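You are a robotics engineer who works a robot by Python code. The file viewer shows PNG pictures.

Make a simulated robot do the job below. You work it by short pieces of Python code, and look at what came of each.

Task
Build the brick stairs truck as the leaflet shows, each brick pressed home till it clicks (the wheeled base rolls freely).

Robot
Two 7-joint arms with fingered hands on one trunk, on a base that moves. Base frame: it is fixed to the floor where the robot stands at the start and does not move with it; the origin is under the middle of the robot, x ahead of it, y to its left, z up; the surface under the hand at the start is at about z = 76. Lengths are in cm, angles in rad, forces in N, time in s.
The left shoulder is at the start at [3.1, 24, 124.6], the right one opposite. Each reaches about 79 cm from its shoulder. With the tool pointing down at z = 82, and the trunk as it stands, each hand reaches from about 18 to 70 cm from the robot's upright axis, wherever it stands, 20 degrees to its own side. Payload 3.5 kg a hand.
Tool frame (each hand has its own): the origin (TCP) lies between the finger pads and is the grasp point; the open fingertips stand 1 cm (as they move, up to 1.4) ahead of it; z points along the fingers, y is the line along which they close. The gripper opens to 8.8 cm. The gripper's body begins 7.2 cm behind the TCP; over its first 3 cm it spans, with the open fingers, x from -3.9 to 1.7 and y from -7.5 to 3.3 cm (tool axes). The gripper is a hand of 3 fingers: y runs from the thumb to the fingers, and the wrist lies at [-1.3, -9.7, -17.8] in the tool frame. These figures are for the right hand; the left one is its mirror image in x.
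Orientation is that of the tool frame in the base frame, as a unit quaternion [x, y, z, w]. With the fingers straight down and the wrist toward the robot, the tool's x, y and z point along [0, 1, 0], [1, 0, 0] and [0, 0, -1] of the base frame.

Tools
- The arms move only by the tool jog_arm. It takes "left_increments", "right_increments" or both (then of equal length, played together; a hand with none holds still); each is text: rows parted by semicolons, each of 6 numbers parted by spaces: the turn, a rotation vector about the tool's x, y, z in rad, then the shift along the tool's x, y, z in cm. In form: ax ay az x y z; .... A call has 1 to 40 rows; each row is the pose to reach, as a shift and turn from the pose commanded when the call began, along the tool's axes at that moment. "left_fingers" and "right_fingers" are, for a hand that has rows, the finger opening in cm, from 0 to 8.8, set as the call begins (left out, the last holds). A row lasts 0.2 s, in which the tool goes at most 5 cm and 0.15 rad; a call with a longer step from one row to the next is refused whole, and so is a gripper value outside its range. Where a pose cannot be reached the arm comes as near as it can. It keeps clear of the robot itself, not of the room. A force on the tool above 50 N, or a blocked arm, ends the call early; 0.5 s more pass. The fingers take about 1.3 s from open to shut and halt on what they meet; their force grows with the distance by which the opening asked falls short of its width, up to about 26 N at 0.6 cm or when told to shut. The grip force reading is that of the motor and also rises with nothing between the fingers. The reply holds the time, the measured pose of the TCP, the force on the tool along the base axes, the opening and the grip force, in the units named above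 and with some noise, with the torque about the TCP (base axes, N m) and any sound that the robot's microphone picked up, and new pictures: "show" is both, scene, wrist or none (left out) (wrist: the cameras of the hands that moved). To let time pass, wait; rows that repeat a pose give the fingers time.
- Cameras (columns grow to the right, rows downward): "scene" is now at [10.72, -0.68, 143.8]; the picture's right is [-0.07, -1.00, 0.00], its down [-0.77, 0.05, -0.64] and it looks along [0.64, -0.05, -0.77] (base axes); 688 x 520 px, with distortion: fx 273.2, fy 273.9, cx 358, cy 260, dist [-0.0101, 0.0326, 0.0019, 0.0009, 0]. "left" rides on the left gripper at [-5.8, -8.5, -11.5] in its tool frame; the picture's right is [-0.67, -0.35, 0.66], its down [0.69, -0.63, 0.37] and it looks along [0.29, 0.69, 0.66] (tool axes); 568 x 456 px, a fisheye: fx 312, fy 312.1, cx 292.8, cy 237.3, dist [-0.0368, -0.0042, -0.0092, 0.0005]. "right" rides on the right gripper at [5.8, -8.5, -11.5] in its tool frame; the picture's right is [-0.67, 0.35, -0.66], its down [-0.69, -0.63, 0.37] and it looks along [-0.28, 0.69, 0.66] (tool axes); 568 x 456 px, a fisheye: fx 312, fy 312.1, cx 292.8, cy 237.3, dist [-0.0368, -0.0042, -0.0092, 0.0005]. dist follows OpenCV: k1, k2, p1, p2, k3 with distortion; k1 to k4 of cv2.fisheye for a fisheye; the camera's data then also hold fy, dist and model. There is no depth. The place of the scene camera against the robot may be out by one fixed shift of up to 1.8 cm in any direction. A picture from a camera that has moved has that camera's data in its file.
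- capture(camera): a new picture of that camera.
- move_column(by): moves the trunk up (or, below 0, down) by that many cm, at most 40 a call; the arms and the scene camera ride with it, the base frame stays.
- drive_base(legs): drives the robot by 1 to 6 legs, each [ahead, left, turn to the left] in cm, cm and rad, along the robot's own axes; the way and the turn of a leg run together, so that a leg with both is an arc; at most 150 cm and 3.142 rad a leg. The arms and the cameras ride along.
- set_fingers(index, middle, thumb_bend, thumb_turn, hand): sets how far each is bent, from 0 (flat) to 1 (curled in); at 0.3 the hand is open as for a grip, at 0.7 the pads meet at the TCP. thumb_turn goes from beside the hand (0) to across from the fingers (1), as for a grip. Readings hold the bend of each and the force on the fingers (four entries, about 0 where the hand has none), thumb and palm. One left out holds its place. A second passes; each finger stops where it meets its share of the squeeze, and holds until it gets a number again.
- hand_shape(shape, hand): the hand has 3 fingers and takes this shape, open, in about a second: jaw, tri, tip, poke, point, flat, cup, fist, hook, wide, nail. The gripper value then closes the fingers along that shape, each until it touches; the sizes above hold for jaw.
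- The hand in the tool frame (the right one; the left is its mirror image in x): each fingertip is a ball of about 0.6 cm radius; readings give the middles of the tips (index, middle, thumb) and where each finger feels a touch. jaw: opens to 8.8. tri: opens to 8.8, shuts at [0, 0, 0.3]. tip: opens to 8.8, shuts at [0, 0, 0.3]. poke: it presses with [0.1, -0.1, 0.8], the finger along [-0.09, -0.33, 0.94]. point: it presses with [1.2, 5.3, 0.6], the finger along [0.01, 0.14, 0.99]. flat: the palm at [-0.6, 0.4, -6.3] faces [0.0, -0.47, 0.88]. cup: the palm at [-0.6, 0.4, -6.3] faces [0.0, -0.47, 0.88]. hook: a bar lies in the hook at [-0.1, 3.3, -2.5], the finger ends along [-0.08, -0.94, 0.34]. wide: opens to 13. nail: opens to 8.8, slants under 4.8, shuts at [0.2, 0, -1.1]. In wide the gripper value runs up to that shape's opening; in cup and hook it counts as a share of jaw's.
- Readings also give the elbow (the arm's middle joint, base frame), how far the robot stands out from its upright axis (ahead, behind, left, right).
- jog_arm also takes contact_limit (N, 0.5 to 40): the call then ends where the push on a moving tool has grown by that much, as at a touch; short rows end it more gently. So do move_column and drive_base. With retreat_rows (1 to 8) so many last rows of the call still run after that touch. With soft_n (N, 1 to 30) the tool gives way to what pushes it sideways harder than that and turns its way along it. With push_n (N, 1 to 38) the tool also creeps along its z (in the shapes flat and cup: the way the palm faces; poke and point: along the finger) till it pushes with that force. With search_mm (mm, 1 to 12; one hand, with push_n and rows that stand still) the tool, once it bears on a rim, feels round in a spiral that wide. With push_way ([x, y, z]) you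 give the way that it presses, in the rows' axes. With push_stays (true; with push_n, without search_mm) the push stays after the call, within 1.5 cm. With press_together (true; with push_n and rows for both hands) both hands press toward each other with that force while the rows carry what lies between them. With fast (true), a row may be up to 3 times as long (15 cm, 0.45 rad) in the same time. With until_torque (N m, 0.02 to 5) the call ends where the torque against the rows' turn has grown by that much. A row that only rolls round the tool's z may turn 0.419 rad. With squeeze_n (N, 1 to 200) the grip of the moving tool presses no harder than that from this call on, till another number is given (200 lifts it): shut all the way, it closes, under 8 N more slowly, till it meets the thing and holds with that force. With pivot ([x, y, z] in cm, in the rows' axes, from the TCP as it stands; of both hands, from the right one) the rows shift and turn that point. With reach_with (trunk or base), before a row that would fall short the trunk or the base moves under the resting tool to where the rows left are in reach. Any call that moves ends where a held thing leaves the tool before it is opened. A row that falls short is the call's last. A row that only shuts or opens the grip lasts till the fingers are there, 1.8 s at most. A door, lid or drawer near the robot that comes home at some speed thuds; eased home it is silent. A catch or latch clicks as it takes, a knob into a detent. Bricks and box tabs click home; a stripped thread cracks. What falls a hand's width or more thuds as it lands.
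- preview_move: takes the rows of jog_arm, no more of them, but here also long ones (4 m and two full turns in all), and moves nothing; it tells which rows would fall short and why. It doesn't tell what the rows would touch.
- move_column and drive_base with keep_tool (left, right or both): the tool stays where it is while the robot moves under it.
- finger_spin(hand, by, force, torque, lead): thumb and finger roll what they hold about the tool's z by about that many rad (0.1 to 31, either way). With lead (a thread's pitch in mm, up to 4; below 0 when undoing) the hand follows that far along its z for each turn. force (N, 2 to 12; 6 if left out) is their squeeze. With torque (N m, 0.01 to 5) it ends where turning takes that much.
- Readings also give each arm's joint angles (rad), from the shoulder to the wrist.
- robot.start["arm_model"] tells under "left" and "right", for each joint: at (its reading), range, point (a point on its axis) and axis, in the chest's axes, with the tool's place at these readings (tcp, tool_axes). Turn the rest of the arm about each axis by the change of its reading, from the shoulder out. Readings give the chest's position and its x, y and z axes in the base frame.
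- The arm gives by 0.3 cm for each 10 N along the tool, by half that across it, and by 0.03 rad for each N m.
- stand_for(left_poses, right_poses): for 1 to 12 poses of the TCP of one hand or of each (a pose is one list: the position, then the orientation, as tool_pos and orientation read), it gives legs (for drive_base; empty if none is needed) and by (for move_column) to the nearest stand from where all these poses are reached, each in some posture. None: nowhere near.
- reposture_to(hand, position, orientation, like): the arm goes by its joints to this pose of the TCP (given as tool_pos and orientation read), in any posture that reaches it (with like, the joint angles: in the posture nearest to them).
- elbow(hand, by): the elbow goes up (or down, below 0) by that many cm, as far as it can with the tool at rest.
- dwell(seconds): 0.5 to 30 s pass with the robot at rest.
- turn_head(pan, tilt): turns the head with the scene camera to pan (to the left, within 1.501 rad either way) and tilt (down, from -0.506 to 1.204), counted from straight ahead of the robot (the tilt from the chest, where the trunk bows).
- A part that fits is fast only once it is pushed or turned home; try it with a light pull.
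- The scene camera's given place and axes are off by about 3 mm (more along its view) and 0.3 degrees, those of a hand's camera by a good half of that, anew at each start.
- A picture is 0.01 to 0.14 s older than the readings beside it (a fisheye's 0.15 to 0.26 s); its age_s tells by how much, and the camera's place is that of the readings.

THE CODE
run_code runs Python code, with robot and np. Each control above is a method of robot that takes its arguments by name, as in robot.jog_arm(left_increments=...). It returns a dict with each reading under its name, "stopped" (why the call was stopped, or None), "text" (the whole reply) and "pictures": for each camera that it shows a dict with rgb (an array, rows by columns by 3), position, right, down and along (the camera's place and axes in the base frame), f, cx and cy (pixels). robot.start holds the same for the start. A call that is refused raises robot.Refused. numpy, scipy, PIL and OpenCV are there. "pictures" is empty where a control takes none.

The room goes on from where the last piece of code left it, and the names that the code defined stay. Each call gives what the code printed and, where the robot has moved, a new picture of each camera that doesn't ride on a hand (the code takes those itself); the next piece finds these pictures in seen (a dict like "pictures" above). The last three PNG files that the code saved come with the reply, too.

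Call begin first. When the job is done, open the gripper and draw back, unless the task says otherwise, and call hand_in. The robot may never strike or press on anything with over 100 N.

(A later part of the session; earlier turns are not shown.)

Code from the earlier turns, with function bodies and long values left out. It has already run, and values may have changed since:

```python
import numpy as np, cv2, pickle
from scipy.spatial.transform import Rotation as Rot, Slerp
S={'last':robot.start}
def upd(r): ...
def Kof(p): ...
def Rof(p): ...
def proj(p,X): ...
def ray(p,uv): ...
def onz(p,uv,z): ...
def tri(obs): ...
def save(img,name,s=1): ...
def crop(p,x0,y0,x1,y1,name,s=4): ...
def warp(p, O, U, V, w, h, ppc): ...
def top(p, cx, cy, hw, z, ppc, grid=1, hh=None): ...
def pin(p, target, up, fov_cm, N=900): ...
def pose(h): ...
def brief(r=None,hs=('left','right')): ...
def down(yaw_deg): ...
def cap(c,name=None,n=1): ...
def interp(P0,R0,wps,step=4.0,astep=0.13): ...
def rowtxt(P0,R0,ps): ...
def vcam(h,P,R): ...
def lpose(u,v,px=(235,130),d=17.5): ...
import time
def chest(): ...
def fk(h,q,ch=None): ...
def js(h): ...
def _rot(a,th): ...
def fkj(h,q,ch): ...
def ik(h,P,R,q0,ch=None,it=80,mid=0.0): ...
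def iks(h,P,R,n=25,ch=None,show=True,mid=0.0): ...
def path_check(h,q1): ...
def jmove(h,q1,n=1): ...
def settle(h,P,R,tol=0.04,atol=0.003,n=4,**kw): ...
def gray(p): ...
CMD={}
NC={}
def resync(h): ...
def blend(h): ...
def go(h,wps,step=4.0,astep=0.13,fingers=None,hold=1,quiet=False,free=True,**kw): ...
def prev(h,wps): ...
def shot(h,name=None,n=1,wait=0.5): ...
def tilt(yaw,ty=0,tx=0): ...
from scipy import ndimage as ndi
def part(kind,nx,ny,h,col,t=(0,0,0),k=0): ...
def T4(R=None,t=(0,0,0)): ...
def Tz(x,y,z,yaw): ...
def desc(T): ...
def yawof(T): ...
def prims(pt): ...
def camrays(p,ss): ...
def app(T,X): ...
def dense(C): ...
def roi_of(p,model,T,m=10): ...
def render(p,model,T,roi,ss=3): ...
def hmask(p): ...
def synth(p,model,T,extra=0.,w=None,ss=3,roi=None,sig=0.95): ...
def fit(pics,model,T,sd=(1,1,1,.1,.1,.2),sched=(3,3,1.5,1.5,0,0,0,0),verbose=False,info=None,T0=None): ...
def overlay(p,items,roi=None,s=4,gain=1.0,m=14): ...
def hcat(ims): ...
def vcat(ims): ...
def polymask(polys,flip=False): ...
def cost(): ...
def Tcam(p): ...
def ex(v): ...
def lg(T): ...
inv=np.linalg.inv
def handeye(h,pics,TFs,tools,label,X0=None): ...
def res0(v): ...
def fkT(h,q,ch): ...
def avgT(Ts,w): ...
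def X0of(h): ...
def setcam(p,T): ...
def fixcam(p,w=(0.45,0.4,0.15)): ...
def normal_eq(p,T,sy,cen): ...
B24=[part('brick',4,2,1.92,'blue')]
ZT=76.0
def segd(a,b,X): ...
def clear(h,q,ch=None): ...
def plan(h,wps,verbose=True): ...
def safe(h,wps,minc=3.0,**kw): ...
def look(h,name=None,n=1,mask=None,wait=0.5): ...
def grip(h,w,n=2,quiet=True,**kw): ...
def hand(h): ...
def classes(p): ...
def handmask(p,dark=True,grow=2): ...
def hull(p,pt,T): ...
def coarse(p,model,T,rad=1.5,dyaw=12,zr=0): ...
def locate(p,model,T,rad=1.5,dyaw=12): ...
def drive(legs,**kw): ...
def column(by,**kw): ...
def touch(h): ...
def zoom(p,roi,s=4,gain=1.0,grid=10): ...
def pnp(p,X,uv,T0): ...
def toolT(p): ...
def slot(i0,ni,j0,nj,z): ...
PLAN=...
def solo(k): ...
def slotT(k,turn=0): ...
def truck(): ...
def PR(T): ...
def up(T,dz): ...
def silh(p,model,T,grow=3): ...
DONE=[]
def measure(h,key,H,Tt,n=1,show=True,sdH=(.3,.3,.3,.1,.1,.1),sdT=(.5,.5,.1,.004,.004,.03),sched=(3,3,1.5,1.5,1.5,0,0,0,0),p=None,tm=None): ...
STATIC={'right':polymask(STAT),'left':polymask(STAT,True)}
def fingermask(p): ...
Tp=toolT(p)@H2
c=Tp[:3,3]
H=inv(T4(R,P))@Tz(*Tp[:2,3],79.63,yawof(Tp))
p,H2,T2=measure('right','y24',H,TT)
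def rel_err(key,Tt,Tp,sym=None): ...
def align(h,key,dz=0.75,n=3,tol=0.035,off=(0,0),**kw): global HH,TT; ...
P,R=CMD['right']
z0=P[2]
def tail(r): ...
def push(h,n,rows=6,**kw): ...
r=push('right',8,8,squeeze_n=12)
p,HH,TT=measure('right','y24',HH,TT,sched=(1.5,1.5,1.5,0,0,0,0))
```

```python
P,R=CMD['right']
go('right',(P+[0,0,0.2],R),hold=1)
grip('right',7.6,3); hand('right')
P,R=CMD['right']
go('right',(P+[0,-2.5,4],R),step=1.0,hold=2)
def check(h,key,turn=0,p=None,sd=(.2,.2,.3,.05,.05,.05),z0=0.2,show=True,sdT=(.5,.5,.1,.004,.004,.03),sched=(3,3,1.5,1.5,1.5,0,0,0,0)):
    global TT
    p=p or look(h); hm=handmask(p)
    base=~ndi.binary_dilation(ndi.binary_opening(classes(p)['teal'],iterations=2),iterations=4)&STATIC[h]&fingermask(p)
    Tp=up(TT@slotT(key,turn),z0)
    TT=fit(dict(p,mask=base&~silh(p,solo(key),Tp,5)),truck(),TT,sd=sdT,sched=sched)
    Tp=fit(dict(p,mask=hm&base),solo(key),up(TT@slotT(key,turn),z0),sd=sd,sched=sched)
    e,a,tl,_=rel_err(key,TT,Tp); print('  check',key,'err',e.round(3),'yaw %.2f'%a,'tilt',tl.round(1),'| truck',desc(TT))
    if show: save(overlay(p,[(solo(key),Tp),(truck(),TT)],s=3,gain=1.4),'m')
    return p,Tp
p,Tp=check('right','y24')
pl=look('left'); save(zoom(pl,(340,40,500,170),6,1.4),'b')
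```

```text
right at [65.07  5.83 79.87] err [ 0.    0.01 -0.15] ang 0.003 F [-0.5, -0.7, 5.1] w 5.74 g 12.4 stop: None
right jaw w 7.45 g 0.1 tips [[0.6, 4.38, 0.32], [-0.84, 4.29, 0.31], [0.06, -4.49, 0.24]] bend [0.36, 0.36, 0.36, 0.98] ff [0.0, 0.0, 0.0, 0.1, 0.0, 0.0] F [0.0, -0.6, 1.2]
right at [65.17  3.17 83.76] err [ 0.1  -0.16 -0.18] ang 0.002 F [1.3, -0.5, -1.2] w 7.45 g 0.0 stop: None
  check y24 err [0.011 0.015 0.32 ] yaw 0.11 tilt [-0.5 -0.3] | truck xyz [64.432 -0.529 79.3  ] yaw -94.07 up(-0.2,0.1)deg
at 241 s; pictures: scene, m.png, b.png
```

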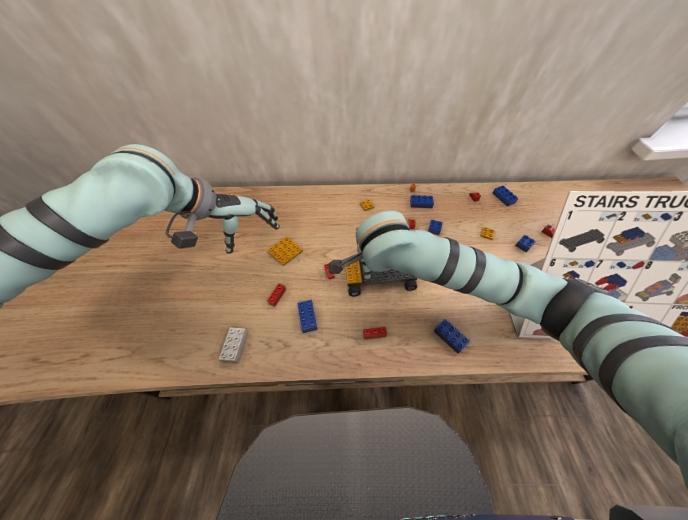

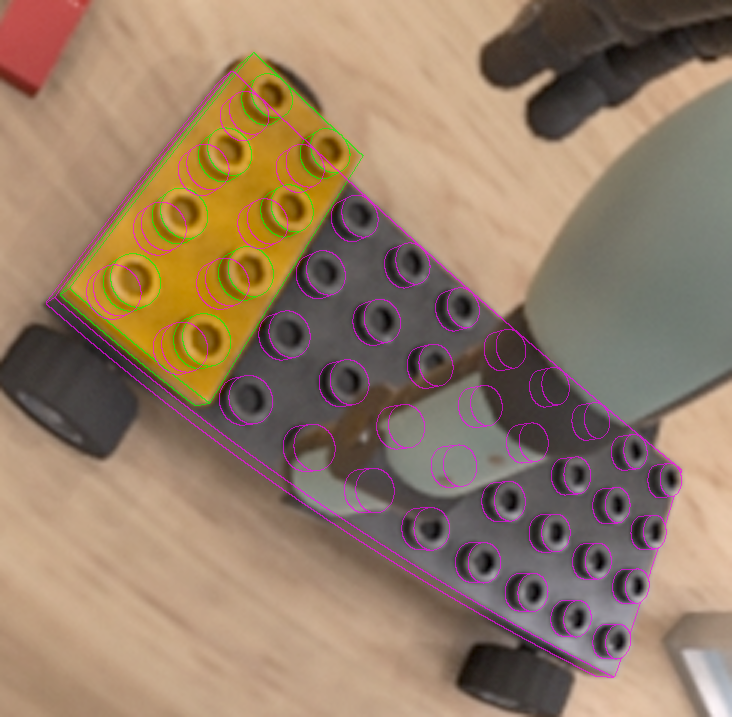

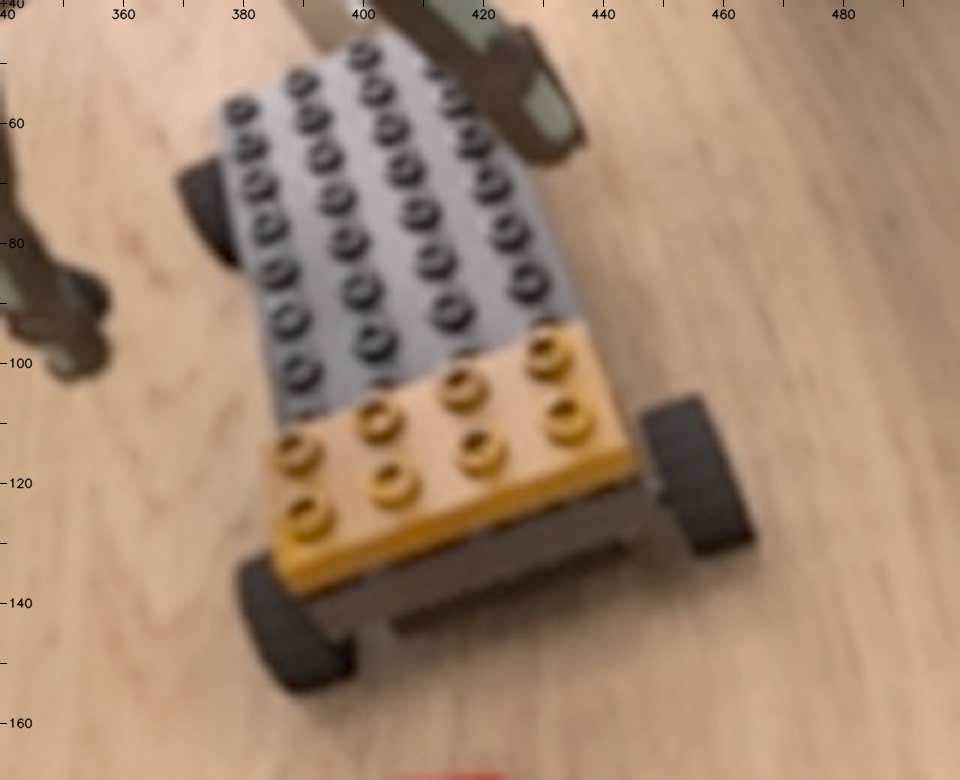

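```python
r=upd(robot.hand_shape(shape='poke',hand='right')); hand('right')
R=down(-4); PK=np.array([0.1,-0.1,0.8])
X=app(TT,[-6.3,0,0.96]); P=X-R.apply(PK)
safe('right',(P+[0,0,1.5],R),step=1.5,hold=2); hand('right')
p=look('right'); 
im=zoom(p,(170,170,380,400),4,1.4)
for t in p['tips']:
    u=proj(p,app(toolT(p),t))[0]; cv2.circle(im,(int((u[0]-170+.5)*4),int((u[1]-170+.5)*4)),4,(255,0,0),-1)
save(im,'a')
```

```text
right poke w 0.0 g 0.2 tips [[0.09, 0.22, 0.33], [-0.86, -0.31, -3.46], [1.11, 0.15, -3.1]] bend [0.69, 0.9, 1.0, 0.89] ff [0.0, 0.0, 0.0, 0.0, 0.0, 0.1] F [0.2, 0.7, -0.6]
right at [64.99  5.73 82.26] err [ 0.02  0.08 -0.29] ang 0.007 F [-0.2, 0.6, -0.4] w 0.0 g 0.0 stop: None
  clearance now [ 7.2 12.4 27.6]
right poke w 0.0 g 0.0 tips [[0.22, 0.05, 0.22], [-0.82, -0.27, -3.93], [0.44, -0.23, -3.36]] bend [0.71, 0.93, 1.0, 1.0] ff [0.0, 0.0, 0.0, 0.0, 0.0, 0.0] F [-0.2, 0.6, -0.4]
at 244 s; pictures: scene, a.png
```

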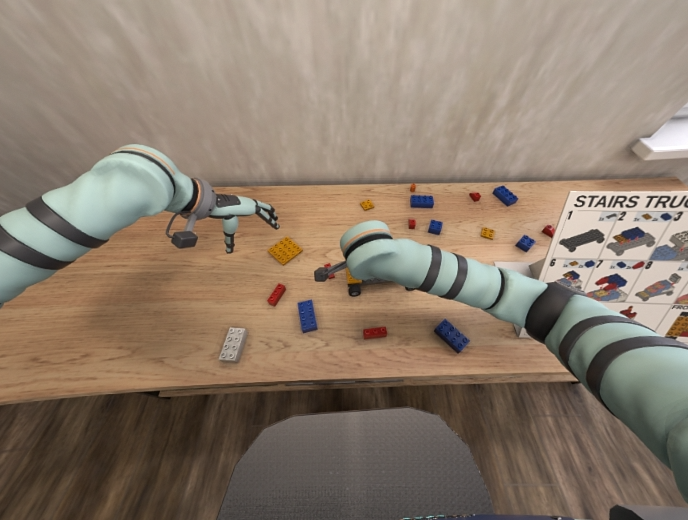

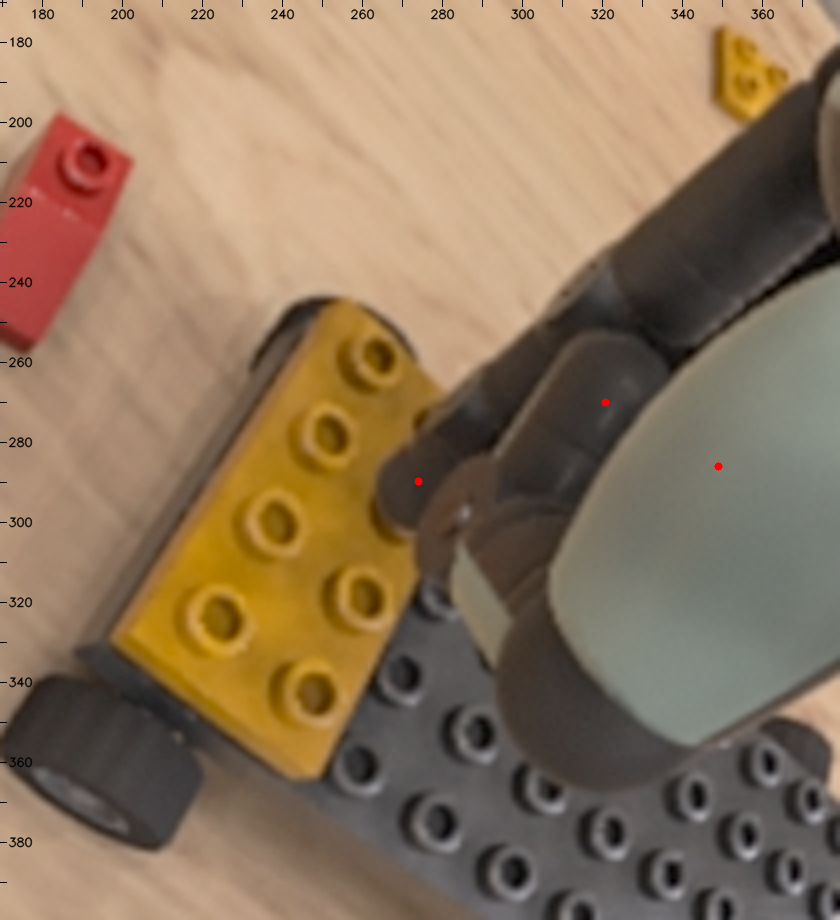

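```python
p,Tp=check('right','y24',p=p,show=False,sched=(1.5,1.5,0,0,0))
tip=np.array([0.17,0.1,0.25])
X=app(TT,[-6.33,0,0.96+0.6]); Pd=X-R.apply(tip); Pd+=CMD['right'][0]-toolT(p)[:3,3]
go('right',(Pd+[0,0,0.7],R),hold=2)
r=go('right',(Pd+[0,0,-0.5],R),step=0.15,contact_limit=3); touch('right')
for f in (10,18,26):
    r=push('right',f,8,push_way=[0,0,1]); hand('right'); touch('right')
    if 'click' in r['text']: break
p=look('right'); save(zoom(p,(170,170,380,400),3,1.4),'a')
pl=look('left'); save(zoom(pl,(340,40,500,170),6,1.4),'b')
```

```text
check y24 err [0.084 0.036 0.237] yaw -0.03 tilt [-0.8 -0. ] | truck xyz [64.432 -0.418 79.391] yaw -94.15 up(-0.0,-0.1)deg
right at [64.73  5.66 81.81] err [-0.05 -0.03 -0.16] ang 0.005 F [-0.9, -0.2, -0.1] w 0.0 g 0.1 stop: None
right at [64.78  5.68 81.11] err [ 0.   -0.01  0.34] ang 0.005 F [-0.3, -1.2, 0.7] w 0.0 g 0.0 stop: stopped in row 7 (right hand): the force on the tool changed by as much as was asked; the commanded pose now lies on the row's line, as far along as the tool got
   touch [[0.42, 0.35, 0.89], None, None] pos [64.78  5.68 81.11]
  push 10 moved [ 0.02 -0.08 -0.13] F [1.3, -0.1, 12.1] M [-0.01, -0.08, -0.02] w 0.0
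   >>  []
right poke w 0.0 g 0.1 tips [[0.17, -0.01, 0.17], [-0.82, -0.27, -3.93], [0.44, -0.23, -3.36]] bend [0.71, 0.93, 1.0, 1.0] ff [11.7, 0.0, 0.0, 0.1, 0.1, 0.0] F [1.3, -0.1, 12.1]
   touch [[0.44, 0.27, 0.96], None, None] pos [64.8   5.6  80.98]
  push 18 moved [ 0.15  0.06 -0.17] F [2.0, -0.3, 17.8] M [0.05, -0.05, -0.02] w 0.0
   >>  []
right poke w 0.0 g 0.0 tips [[0.17, -0.01, 0.17], [-0.82, -0.27, -3.93], [0.44, -0.23, -3.36]] bend [0.72, 0.93, 1.0, 1.0] ff [17.4, 0.0, 0.1, 0.1, 0.0, 0.0] F [2.0, -0.3, 17.8]
   touch [[0.41, 0.16, 0.88], None, None] pos [64.95  5.66 80.81]
  push 26 moved [ 0.05  0.02 -0.6 ] F [9.5, -0.5, 24.8] M [0.14, 0.15, -0.03] w 0.0
   >> heard: click [('heard', 'click')]
right poke w 0.0 g 0.0 tips [[0.44, -0.92, -0.23], [-0.82, -0.27, -3.93], [0.44, -0.23, -3.36]] bend [0.75, 0.93, 1.0, 1.0] ff [33.8, 0.1, 0.0, 0.0, 0.1, 0.1] F [9.5, -0.5, 24.8]
   touch [[0.55, -0.83, 0.41], None, None] pos [65.    5.68 80.21]
at 254 s; pictures: scene, a.png, b.png
```

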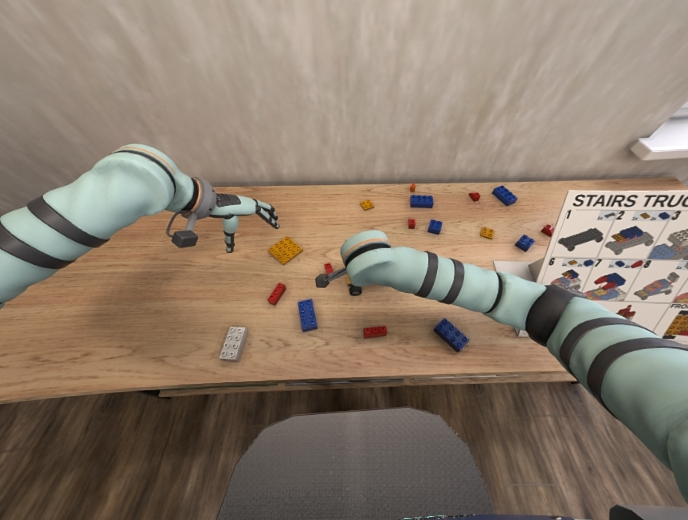

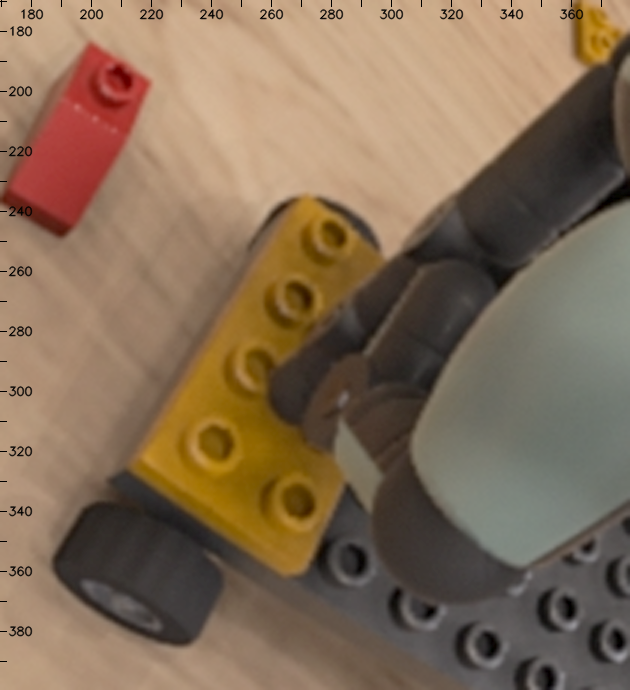

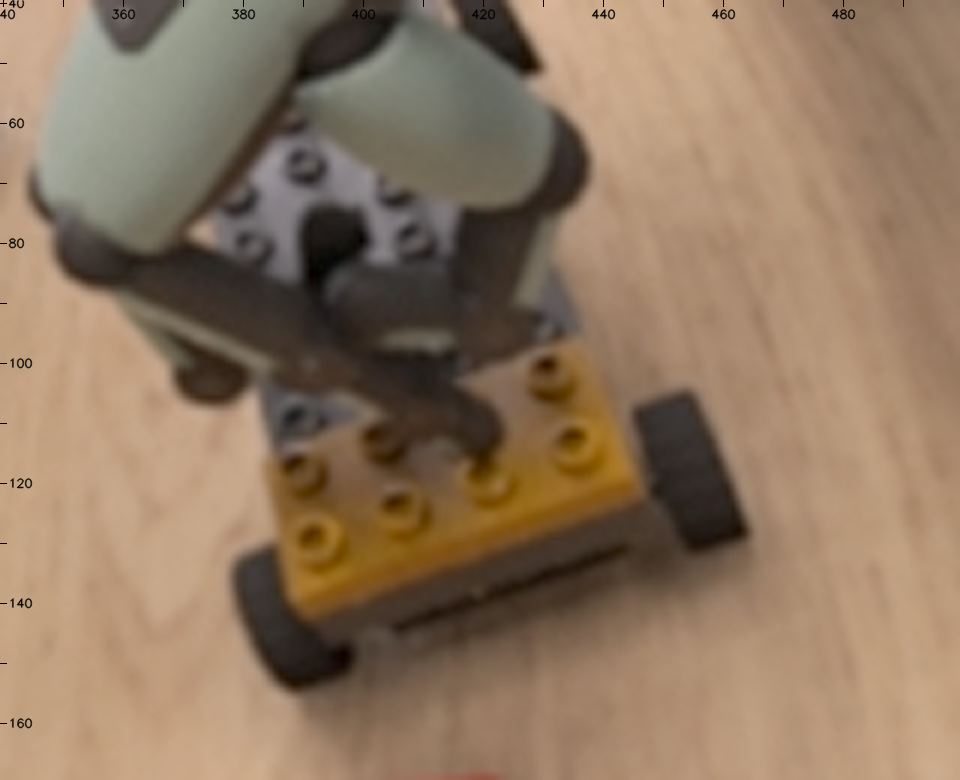

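```python
P,R=CMD['right']
go('right',(P+[0,0,4],R),step=0.7,hold=1)
upd(robot.hand_shape(shape='jaw',hand='right')); grip('right',8.8,2,squeeze_n=200)
safe('right',([64.5,1.5,84],down(-5)),step=2,hold=2)
p,Tp=check('right','y24',z0=0)
DONE.append('y24')
```

```text
!! cmd differs right [-0.28 -0.1  -0.89] [-0.004  0.004  0.004]
right at [64.72  5.58 83.32] err [-0.28 -0.1  -0.89] ang 0.007 F [-0.2, -0.4, -0.4] w 0.0 g 0.0 stop: None
!! cmd differs right [-0.16 -0.1  -0.9 ] [-0.004  0.01   0.007]
right at [64.34  1.4  83.1 ] err [-0.16 -0.1  -0.9 ] ang 0.013 F [0.3, 0.2, 0.4] w 8.76 g 0.1 stop: None
  clearance now [ 6.8 12.9 27.7]
  check y24 err [0.075 0.059 0.24 ] yaw -0.24 tilt [-0.   0.3] | truck xyz [64.645 -0.652 79.421] yaw -94.52 up(-0.4,0.2)deg
at 259 s; pictures: scene, m.png
```

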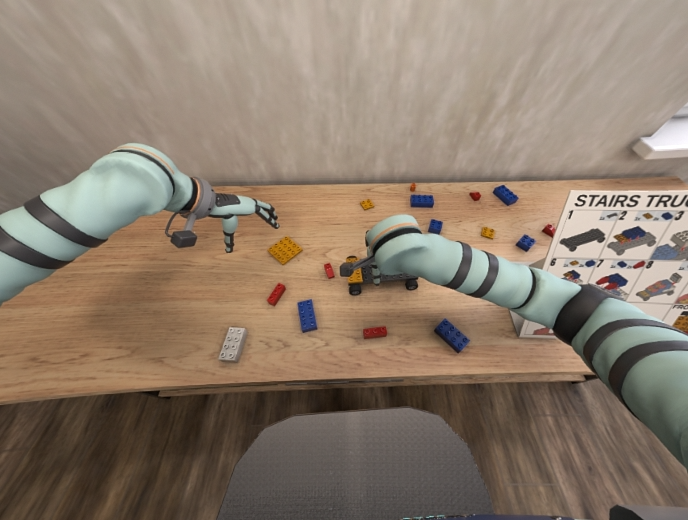

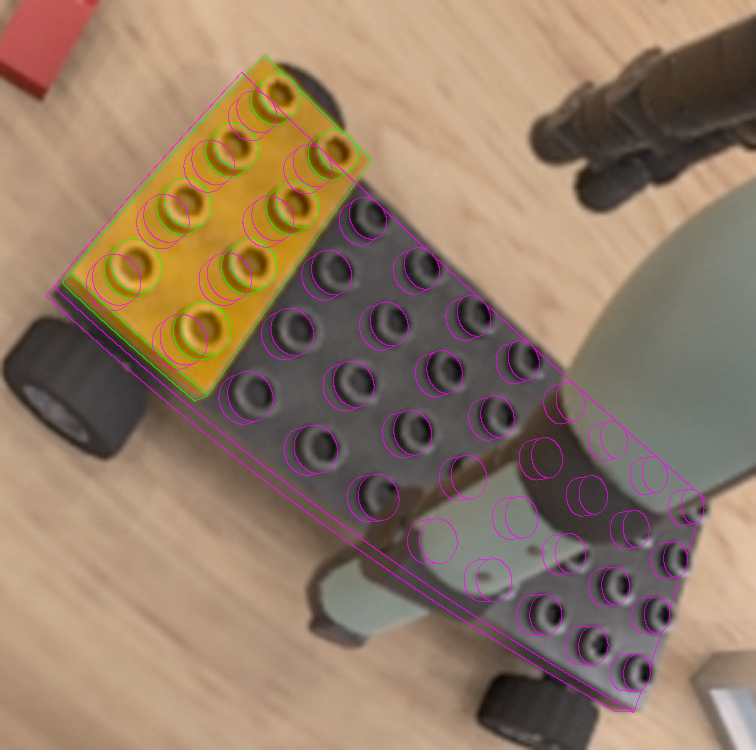

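```python
lib10 = r'''
def blend(h):
    P,R=CMD[h]; p,r=pose(h)
    e=p-P; a=(r*R.inv()).as_rotvec()
    if np.linalg.norm(S['last'][h+'_ft_force'])>3.0: return
    if np.linalg.norm(e)>0.38 or np.linalg.norm(a)>0.025:
        resync(h); return
    NC[h]+=1; g=max(1/NC[h],0.12)
    CMD[h]=(P+g*e,Rot.from_rotvec(g*a)*R)
def fit(pics,model,T,sd=(1,1,1,.1,.1,.2),sched=(3,1.5,0),verbose=False,info=None,T0=None):
    if isinstance(pics,dict): pics=[pics]
    T0=T.copy() if T0 is None else T0; T=T.copy(); cm=np.mean([pt['t']+[0,0,pt['h']*.7] for pt in model],0); W0=np.diag(1/np.square(np.maximum(sd,1e-5)))
    wv=np.array([1,1,1,3,3,3.])
    for ex in sorted(set(sched),reverse=True):
        pdx=None
        for it in range(9 if ex==0 else 6):
            Hs=np.zeros((6,6)); b=np.zeros(6); cen=app(T,cm); meds=[]
            for p in pics:
                sy=synth(p,model,T,ex,ss=2 if ex>0 else 3)
                if sy is None: continue
                h_,b_=normal_eq(p,T,sy,cen); Hs+=h_; b+=b_; meds.append(round(float(sy['med']),1))
            e0=np.r_[cen-app(T0,cm),Rot.from_matrix(T[:3,:3]@T0[:3,:3].T).as_rotvec()]
            dx=np.linalg.solve(Hs+W0,b-W0@e0); raw=dx.copy()
            if pdx is not None:
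                df=(raw-pdx)*wv; gam=np.clip((df@(raw*wv))/max(df@df,1e-12),-3.0,0.5)
                dx=raw-gam*(pst+raw-pdx)
                if (dx*wv)@(raw*wv)<=0: dx=raw*1.5
            else: dx=raw*1.3
            dx=dx*min(1,(0.15+0.08*ex)/max(1e-9,np.linalg.norm(dx[:3])),0.06/max(1e-9,np.linalg.norm(dx[3:]))); pdx=raw; pst=dx.copy()
            dR=Rot.from_rotvec(dx[3:]).as_matrix(); T[:3,:3]=dR@T[:3,:3]; T[:3,3]=dR@(T[:3,3]-cen)+cen+dx[:3]
            if verbose: print(ex,meds,dx.round(4))
            if it>0 and np.linalg.norm(dx*wv)<(0.006 if ex==0 else 0.03): break
    if info is not None: info.update(sd=np.sqrt(np.diag(np.linalg.inv(Hs+W0))),med=meds,last=dx,H=Hs)
    return T
'''
open('lib10.py','w').write(lib10); exec(lib10)
DONE.remove('y24'); resync('right')
safe('right',([64.5,1.5,84],down(-5)),step=2,hold=2)
t0=time.time()
TT=Tz(64.5,-0.55,79.25,-94.3)
p,Tp=check('right','y24',z0=0); print(time.time()-t0)
DONE.append('y24')
```

```text
right at [64.54  1.56 84.05] err [0.04 0.06 0.05] ang 0.005 F [-0.3, 0.1, -0.1] w 8.76 g 0.1 stop: None
  clearance now [ 6.8 13.  27.6]
  check y24 err [ 0.007 -0.017  0.026] yaw 0.04 tilt [-0.1  0. ] | truck xyz [64.65  -0.717 79.24 ] yaw -94.64 up(-0.1,-0.0)deg
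4.321996450424194
at 260 s; pictures: scene, m.png
```

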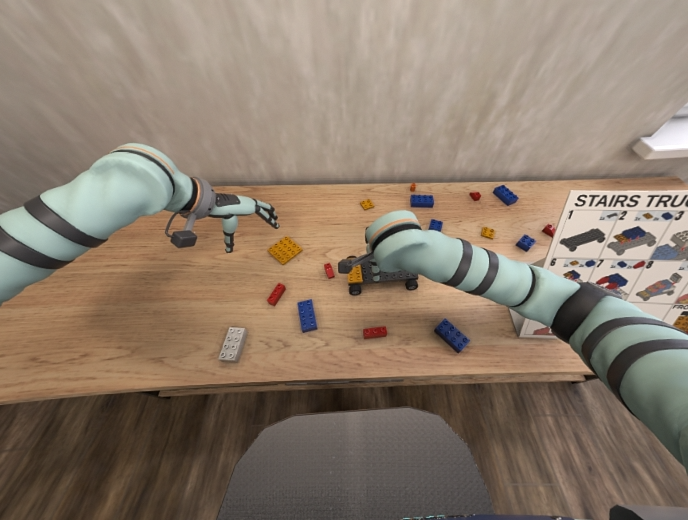

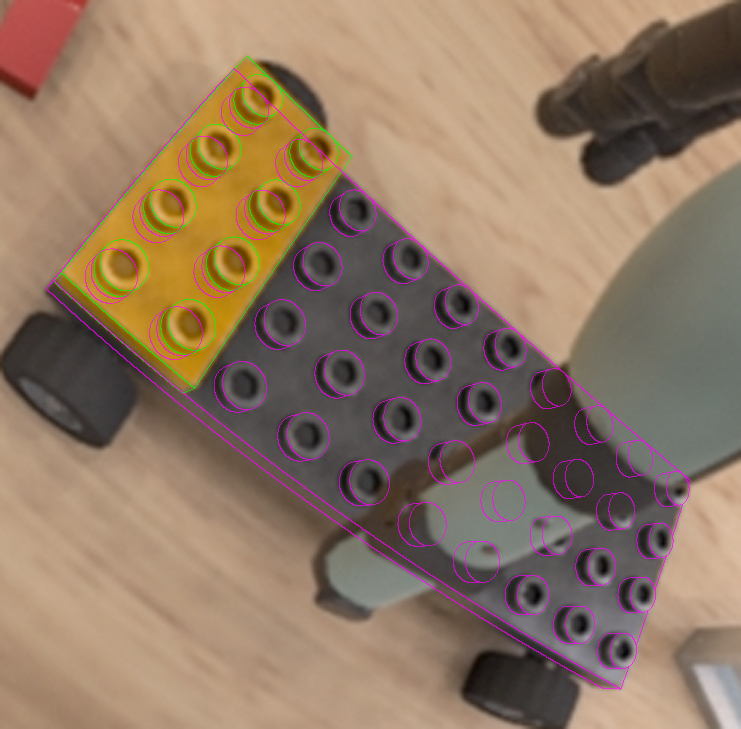

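```python
column(8)
safe('left',([66,30,94],down(-45)))
W=[([54,-10,88],down(15)),([48,-13,83],down(32))]
plan('right',W); safe('right',W,step=3); js('right')
p=look('right'); T=locate(p,B24,Tz(47.5,-12,76,32),2,15); print(desc(T))
save(overlay(p,[(B24,T)],s=4,m=40),'a')
```

```text
column None [17.1, 13.53, 123.04] [-30.5, 14.9]
left at [66.08 30.05 94.13] err [0.08 0.05 0.13] ang 0.006 F [-0.5, 0.4, -0.7] w 8.77 g 0.1 stop: None
  plan clear(leaf,table,wall) [ 9.1 14.5 27.8] end q [-0.03  0.92 -0.46  2.16  0.98 -1.06  0.34] e 0.00 marg 0.31
right at [ 48.13 -12.89  83.09] err [0.13 0.11 0.09] ang 0.006 F [-0.2, 0.2, 0.0] w 8.76 g 0.0 stop: None
right q [-0.035, 0.913, -0.464, 2.182, 0.962, -1.066, 0.361] elbow [15.75, -33.74, 103.29]
xyz [ 47.562 -11.765  75.999] yaw 31.25 up(-0.0,-0.0)deg
at 266 s; pictures: scene, a.png
```

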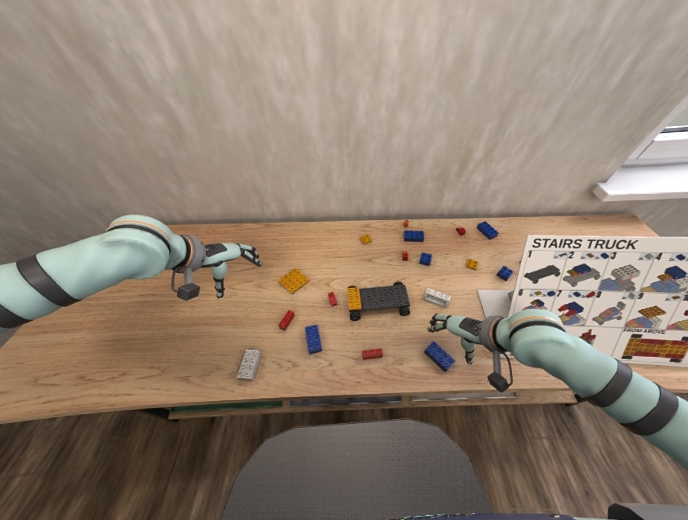

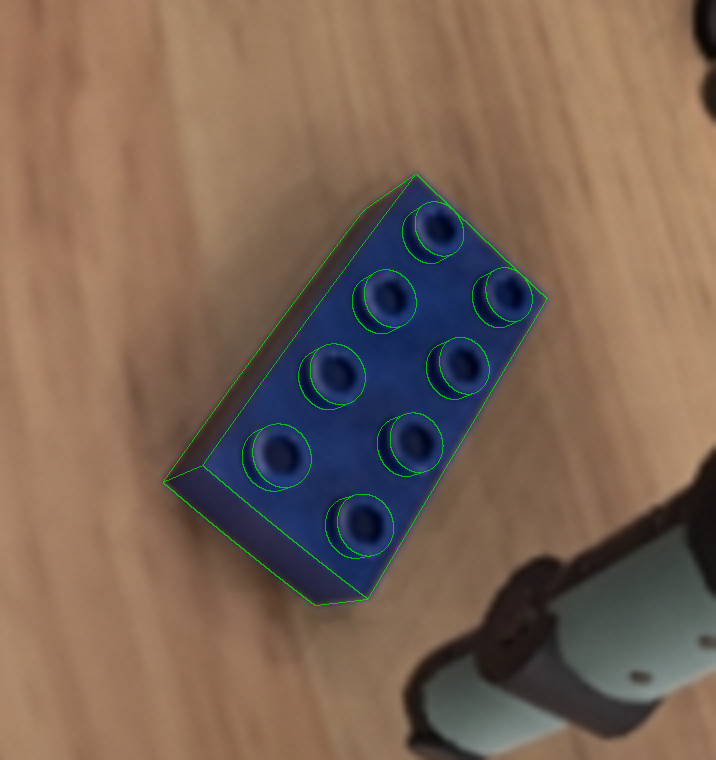

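```python
def pick(h,key,T,tyaw,zc=1.25,openw=8.0,sq=20,off=(0,0),lift=5,relook=True,tipz=0.3):
    global HH
    R=down(tyaw); o=R.apply([off[0],off[1],0]); c=T[:3,3]-o
    safe(h,([c[0],c[1],ZT+PLAN[key]['h']+2.0],R),step=2,fingers=openw,hold=2)
    if relook:
        p=look(h); T2=locate(p,solo(key),T,0.4,3 if PLAN[key]['kind']!='round' else 0); print('  relook',desc(T2))
        if np.linalg.norm(T2[:2,3]-T[:2,3])>0.6: raise RuntimeError('relook differs')
        R=down(tyaw+yawof(T2)-yawof(T)) if abs(yawof(T2)-yawof(T))<10 else R; T=T2; c=T[:3,3]-R.apply([off[0],off[1],0])
        c=c+(CMD[h][0]-toolT(p)[:3,3])
    r=go(h,[([c[0],c[1],ZT+PLAN[key]['h']+1.6],R),([c[0],c[1],ZT+zc+tipz],R)],step=0.5,contact_limit=4,hold=2)
    if r['stopped']: raise RuntimeError('touched on the way down')
    grip(h,0,3,squeeze_n=sq); hand(h); touch(h)
    P,R=CMD[h]; H=inv(T4(R,P))@T
    go(h,(P+[0,0,lift],R),step=1.0,hold=2); hand(h); touch(h)
    HH=inhand(h,key,H); return HH
def inhand(h,key,H,sd=(.3,.3,.15,.1,.1,.1),n=1):
    p=look(h,None,n); Tl=toolT(p); Th=fit(dict(p,mask=handmask(p)&STATIC[h]),solo(key),Tl@H,sd=sd,sched=(3,1.5,0))
    H2=inv(Tl)@Th; print('  in hand',H2[:3,3].round(3),'expected',H[:3,3].round(3),'rot',np.degrees(Rot.from_matrix(H2[:3,:3]@H[:3,:3].T).as_rotvec()).round(1))
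    save(overlay(p,[(solo(key),Th)],s=4,gain=1.4,m=25),'h'); return H2
HH=pick('right','b1',T,yawof(T))
```

```text
right at [ 47.5  -11.64  79.96] err [-0.06  0.12  0.04] ang 0.004 F [-0.6, -0.5, -0.6] w 8.11 g 0.0 stop: None
  relook xyz [ 47.505 -11.74   76.001] yaw 31.18 up(-0.0,-0.0)deg
right at [ 47.41 -11.68  77.44] err [-0.1   0.12 -0.11] ang 0.005 F [0.2, -0.6, -0.2] w 8.07 g 0.1 stop: None
right jaw w 6.07 g 19.5 tips [[0.52, 3.81, 0.5], [-1.04, 3.74, 0.34], [0.19, -3.34, 0.32]] bend [0.39, 0.42, 0.47, 0.99] ff [8.9, 9.6, 0.0, 0.1, 18.7, 0.0] F [0.4, 0.4, -0.2]
   touch [[0.52, 3.38, -0.39], [-0.89, 3.43, 0.25], [0.04, -2.98, 0.25]] pos [ 47.41 -11.69  77.45]
right at [ 47.47 -11.8   82.64] err [-0.01 -0.03  0.12] ang 0.004 F [-0.5, -0.2, 0.2] w 5.84 g 20.0 stop: None
right jaw w 5.84 g 20.0 tips [[0.52, 3.81, 0.5], [-1.04, 3.74, 0.34], [0.03, -3.27, 0.19]] bend [0.39, 0.42, 0.49, 0.99] ff [8.1, 9.9, 0.0, 0.0, 18.2, 0.0] F [-0.5, -0.2, 0.2]
   touch [[0.44, 3.54, 0.41], [-0.96, 3.39, 0.3], [0.01, -2.89, 0.32]] pos [ 47.47 -11.8   82.64]
  in hand [-0.255  0.282  2.208] expected [0.011 0.034 1.522] rot [ 0.5 -6.2  2.4]
at 273 s; pictures: scene, h.png
```

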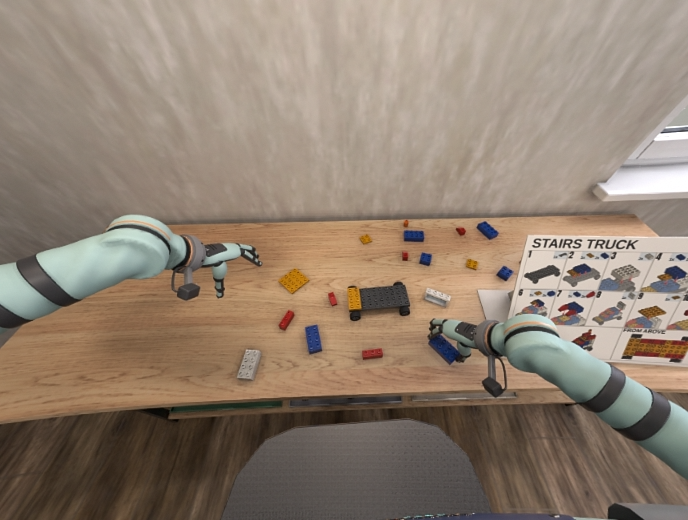

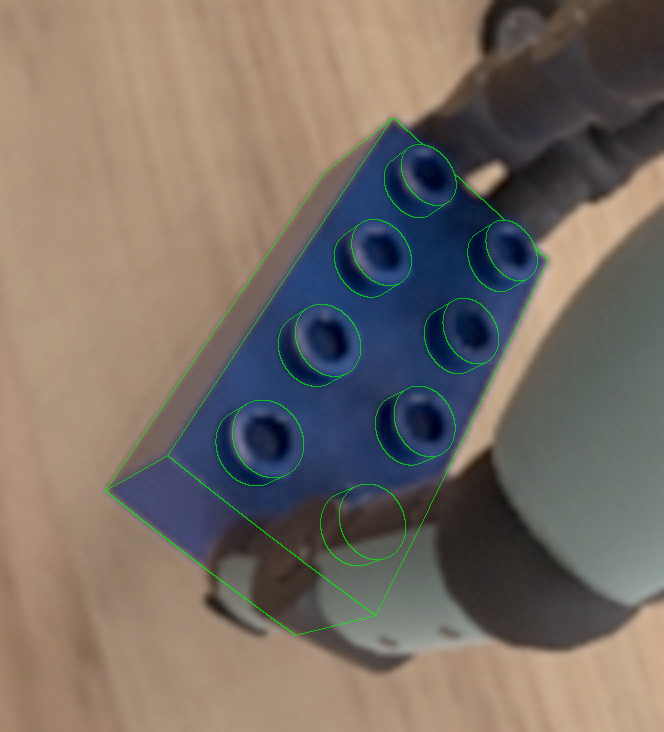

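```python
P,R=CMD['right']
r=go('right',(P+[0,0,-3.9],R),step=1.5,hold=0,squeeze_n=8); hand('right')
r=go('right',(P+[0,0,-5.0],R),step=0.2,contact_limit=3); hand('right'); touch('right')
grip('right',8.0,3)
P,R=CMD['right']; go('right',(P+[0,0,2],R),step=1,hold=2)
p=look('right'); T=locate(p,B24,T,1,10); print(desc(T))
HH=pick('right','b1',T,yawof(T),zc=0.95,sq=8,lift=2.5)
upd(robot.dwell(seconds=5)); HH=inhand('right','b1',HH); hand('right'); touch('right')
```

```text
right at [ 47.38 -11.78  78.67] err [-0.1  -0.01  0.02] ang 0.003 F [-0.3, -0.4, -0.3] w 6.36 g 8.9 stop: None
right jaw w 6.36 g 8.9 tips [[0.42, 3.81, 0.47], [-0.92, 3.74, 0.43], [-0.01, -3.37, 0.21]] bend [0.38, 0.42, 0.45, 1.0] ff [1.9, 5.8, 0.0, 0.0, 7.6, 0.1] F [-0.3, -0.4, -0.3]
right at [ 47.5  -11.73  78.2 ] err [0.02 0.04 0.65] ang 0.010 F [0.0, 0.8, 0.4] w 6.38 g 7.8 stop: stopped in row 5 (right hand): the force on the tool changed by as much as was asked; the commanded pose now lies on the row's line, as far along as the tool got
right jaw w 6.38 g 7.8 tips [[0.34, 3.96, 0.5], [-0.91, 3.75, 0.27], [-0.01, -3.39, 0.23]] bend [0.38, 0.41, 0.44, 0.99] ff [0.5, 5.7, 0.0, 0.1, 6.0, 0.0] F [0.0, 0.8, 0.4]
   touch [[0.56, 3.41, 0.22], [-0.83, 3.37, 0.27], [-0.04, -2.87, 0.36]] pos [ 47.5  -11.73  78.2 ]
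right at [ 47.31 -11.77  80.22] err [-0.19 -0.04  0.02] ang 0.000 F [0.1, -0.1, -0.7] w 8.03 g 0.0 stop: None
xyz [ 47.765 -11.616  76.007] yaw 28.68 up(-0.0,-0.0)deg
right at [ 47.71 -11.74  79.79] err [-0.05 -0.12 -0.13] ang 0.008 F [0.5, -0.1, 0.5] w 8.03 g 0.0 stop: None
  relook xyz [ 47.685 -11.66   76.005] yaw 28.54 up(-0.0,-0.0)deg
right at [ 47.73 -11.61  77.06] err [-0.03 -0.   -0.19] ang 0.005 F [0.4, -0.8, 0.8] w 8.03 g 0.0 stop: None
right jaw w 5.89 g 7.6 tips [[0.51, 3.51, 0.27], [-0.92, 3.5, 0.3], [0.02, -3.75, 0.25]] bend [0.43, 0.43, 0.43, 0.99] ff [4.3, 2.9, 0.0, 0.0, 7.2, 0.0] F [0.2, -0.3, -0.1]
   touch [[0.43, 3.19, 0.31], [-0.88, 3.12, 0.31], [-0.03, -3.18, 0.35]] pos [ 47.72 -11.62  77.06]
right at [ 47.79 -11.63  79.5 ] err [ 0.04 -0.02 -0.2 ] ang 0.004 F [0.4, 0.7, 0.4] w 5.9 g 8.0 stop: None
right jaw w 5.9 g 8.0 tips [[0.51, 3.51, 0.27], [-0.98, 3.57, 0.42], [0.02, -3.71, 0.29]] bend [0.44, 0.43, 0.43, 0.99] ff [4.5, 3.4, 0.0, 0.1, 8.0, 0.1] F [0.4, 0.7, 0.4]
   touch [[0.5, 3.13, 0.32], [-0.85, 3.07, 0.43], [-0.06, -3.31, 0.32]] pos [ 47.79 -11.63  79.5 ]
  in hand [-0.046 -0.03   1.135] expected [-0.013 -0.084  1.197] rot [0.  1.6 0.1]
  in hand [-0.044 -0.038  1.12 ] expected [-0.046 -0.03   1.135] rot [-0.1 -1.4  0.5]
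right jaw w 5.85 g 7.7 tips [[0.51, 3.51, 0.27], [-0.96, 3.53, 0.32], [0.12, -3.7, 0.35]] bend [0.44, 0.44, 0.43, 0.99] ff [4.5, 3.5, 0.1, 0.0, 8.0, 0.0] F [-1.0, -0.4, -0.5]
   touch [[0.5, 3.11, 0.32], [-0.94, 3.05, 0.37], [0.11, -3.27, 0.26]] pos [ 47.77 -11.61  79.49]
at 291 s; pictures: scene, h.png
```

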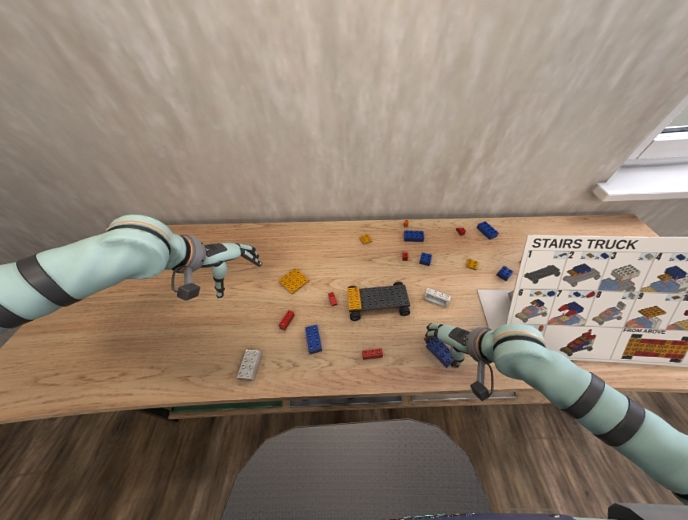

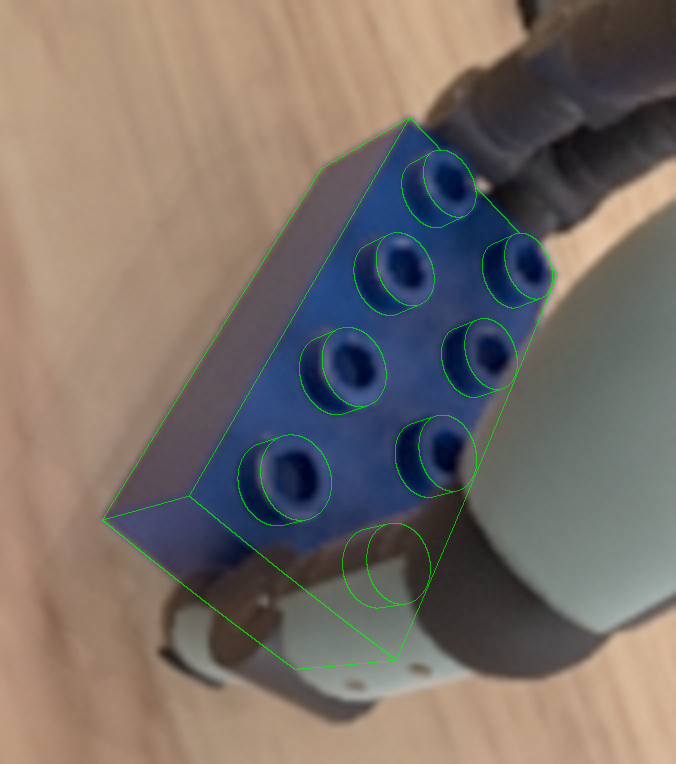

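```python
def carry(h,key,tyaw_hint,dz=2.0,zsafe=None,via=None,**kw):
    best=None
    sym=360 if PLAN[key]['kind']=='slope' else 90 if PLAN[key]['nx']==PLAN[key]['ny'] else 180
    if PLAN[key]['kind']=='round': sym=1
    for turn in range(0,360,sym):
        M=up(TT@slotT(key,turn),dz)@inv(HH); y=np.degrees(np.arctan2(M[1,1],M[0,1])); d=abs((y-tyaw_hint+180)%360-180)
        if best is None or d<best[0]: best=(d,M)
    if best[0]>35: raise RuntimeError('yaw off by %.0f'%best[0])
    P,R=PR(best[1]); P0,R0=CMD[h]
    ztop=79.25+max([0]+[PLAN[k]['t'][2]+PLAN[k]['h'] for k in DONE])+0.42
    zs=zsafe or max(ztop+HH[2,3]+2.0,P[2]+1,83.5)
    W=[([P0[0],P0[1],max(P0[2],zs)],R0)]+(via or [])+[([P[0],P[1],zs],R),(P,R)]
    safe(h,W,step=2.5,astep=0.1,hold=2,**kw); hand(h)
def align(h,key,dz=0.75,n=3,tol=0.04,off=(0,0),gain=0.9,**kw):
    global HH,TT
    for i in range(n+1):
        p,HH,TT=measure(h,key,HH,TT,**kw); Tl=toolT(p); Tp=Tl@HH
        e,a,tl,turn=rel_err(key,TT,Tp); print('  err',e.round(3),'yaw %.2f'%a,'tilt',tl.round(1),'| H',HH[:3,3].round(2),'%.1f'%yawof(HH),'| truck',TT[:3,3].round(2),'%.1f'%yawof(TT))
        if PLAN[key]['kind']=='round': turn+=a; a=0
        if i==n or (np.abs(e[:2]-off).max()<tol and abs(a)<0.6 and abs(e[2]-dz)<0.2 and np.abs(tl).max()<1.3): break
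        goal=TT@T4(None,[off[0],off[1],dz])@slotT(key,turn)
        D=inv(Tl)@goal@inv(HH); 
        if i>0: D=ex(lg(D)*gain)
        P,R=PR(T4(CMD[h][1],CMD[h][0])@D)
        go(h,(P,R),step=0.6,astep=0.06,hold=2,quiet=True)
    return p
carry('right','b1',-5)
p=align('right','b1',dz=0.95,off=(0.03,0))
```

```text
right at [65.03  2.53 82.29] err [ 0.08  0.01 -0.07] ang 0.009 F [-0.3, 0.9, 0.3] w 5.85 g 8.0 stop: None
right jaw w 5.85 g 8.0 tips [[0.51, 3.51, 0.27], [-0.96, 3.53, 0.32], [-0.01, -3.71, 0.34]] bend [0.44, 0.44, 0.43, 0.99] ff [4.5, 3.6, 0.0, 0.1, 8.0, 0.1] F [-0.3, 0.9, 0.3]
  err [-0.074  0.166  1.902] yaw 1.26 tilt [ 0.3 -0.6] | H [-0.11  0.05  1.2 ] 89.6 | truck [64.57 -0.75 79.28] -94.7
  err [0.057 0.089 0.922] yaw -0.39 tilt [ 0.4 -0.7] | H [-0.1   0.09  1.25] 89.8 | truck [64.54 -0.78 79.24] -94.7
  err [ 0.055 -0.089  1.017] yaw -0.43 tilt [-0.2  0.1] | H [-0.09  0.06  1.21] 89.9 | truck [64.61 -0.74 79.28] -94.5
  err [-0.031 -0.003  0.957] yaw 0.11 tilt [0.2 0.1] | H [-0.1   0.07  1.23] 89.9 | truck [64.63 -0.77 79.24] -94.6
at 298 s; pictures: scene, m.png
```

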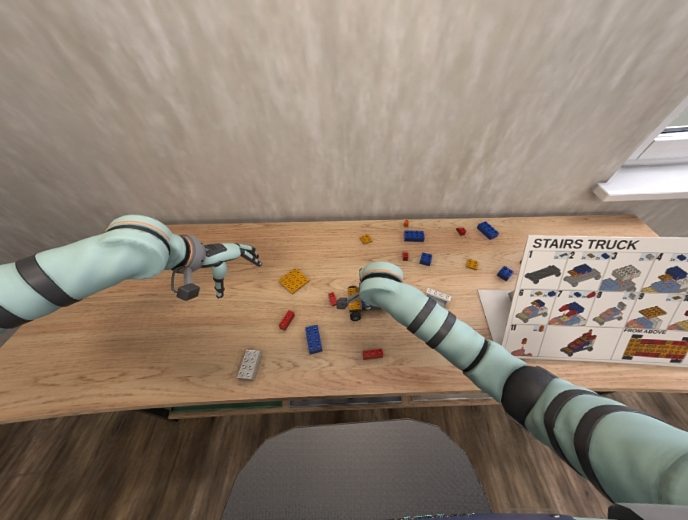

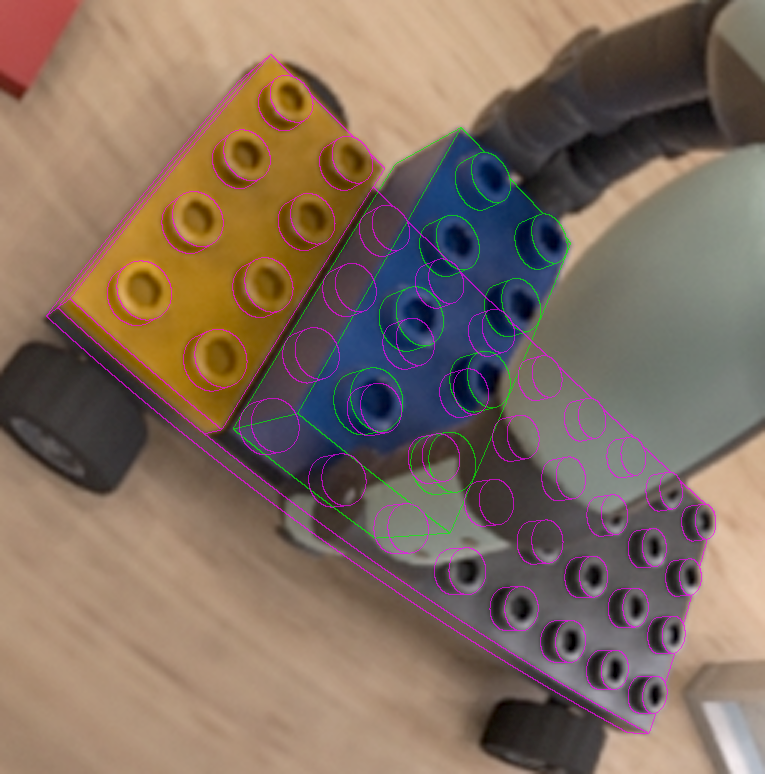

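```python
def lower(h,key,d=1.0,lim=4,shift=(0,0)):
    global HH,TT
    P,R=CMD[h]; P=P+TT[:3,:3]@np.r_[shift,0]
    r=go(h,[(P+[0,0,-0.1],R),(P+[0,0,-d],R)],step=0.1,contact_limit=lim,hold=2,quiet=True); tail(r) if not r['stopped'] else None
    return state(h,key)
def state(h,key):
    global HH,TT
    p,HH,TT=measure(h,key,HH,TT); e,a,tl,turn=rel_err(key,TT,toolT(p)@HH)
    print('  now',e.round(3),'yaw %.2f'%a,'tilt',tl.round(1),'| H',HH[:3,3].round(2),'| truck',TT[:3,3].round(2),'%.1f'%yawof(TT),'F',S['last'].get(h+'_mean force'))
    return e,a,tl
lower('right','b1',1.1,shift=(0.04,0))
```

```text
right at [64.77  2.41 80.69] err [-0.07 -0.02  0.41] ang 0.006 F [0.4, -0.3, 0.1] w 5.84 g 7.9 stop: stopped in row 11 (right hand): the force on the tool changed by as much as was asked; the commanded pose now lies on the row's line, as far along as the tool got
  now [0.022 0.178 0.184] yaw 0.07 tilt [ 4.8 -1.7] | H [-0.1   0.26  1.35] | truck [64.6  -0.81 79.24] -94.6 F [0.28, -0.03, 0.6]
at 302 s; pictures: scene, m.png
```

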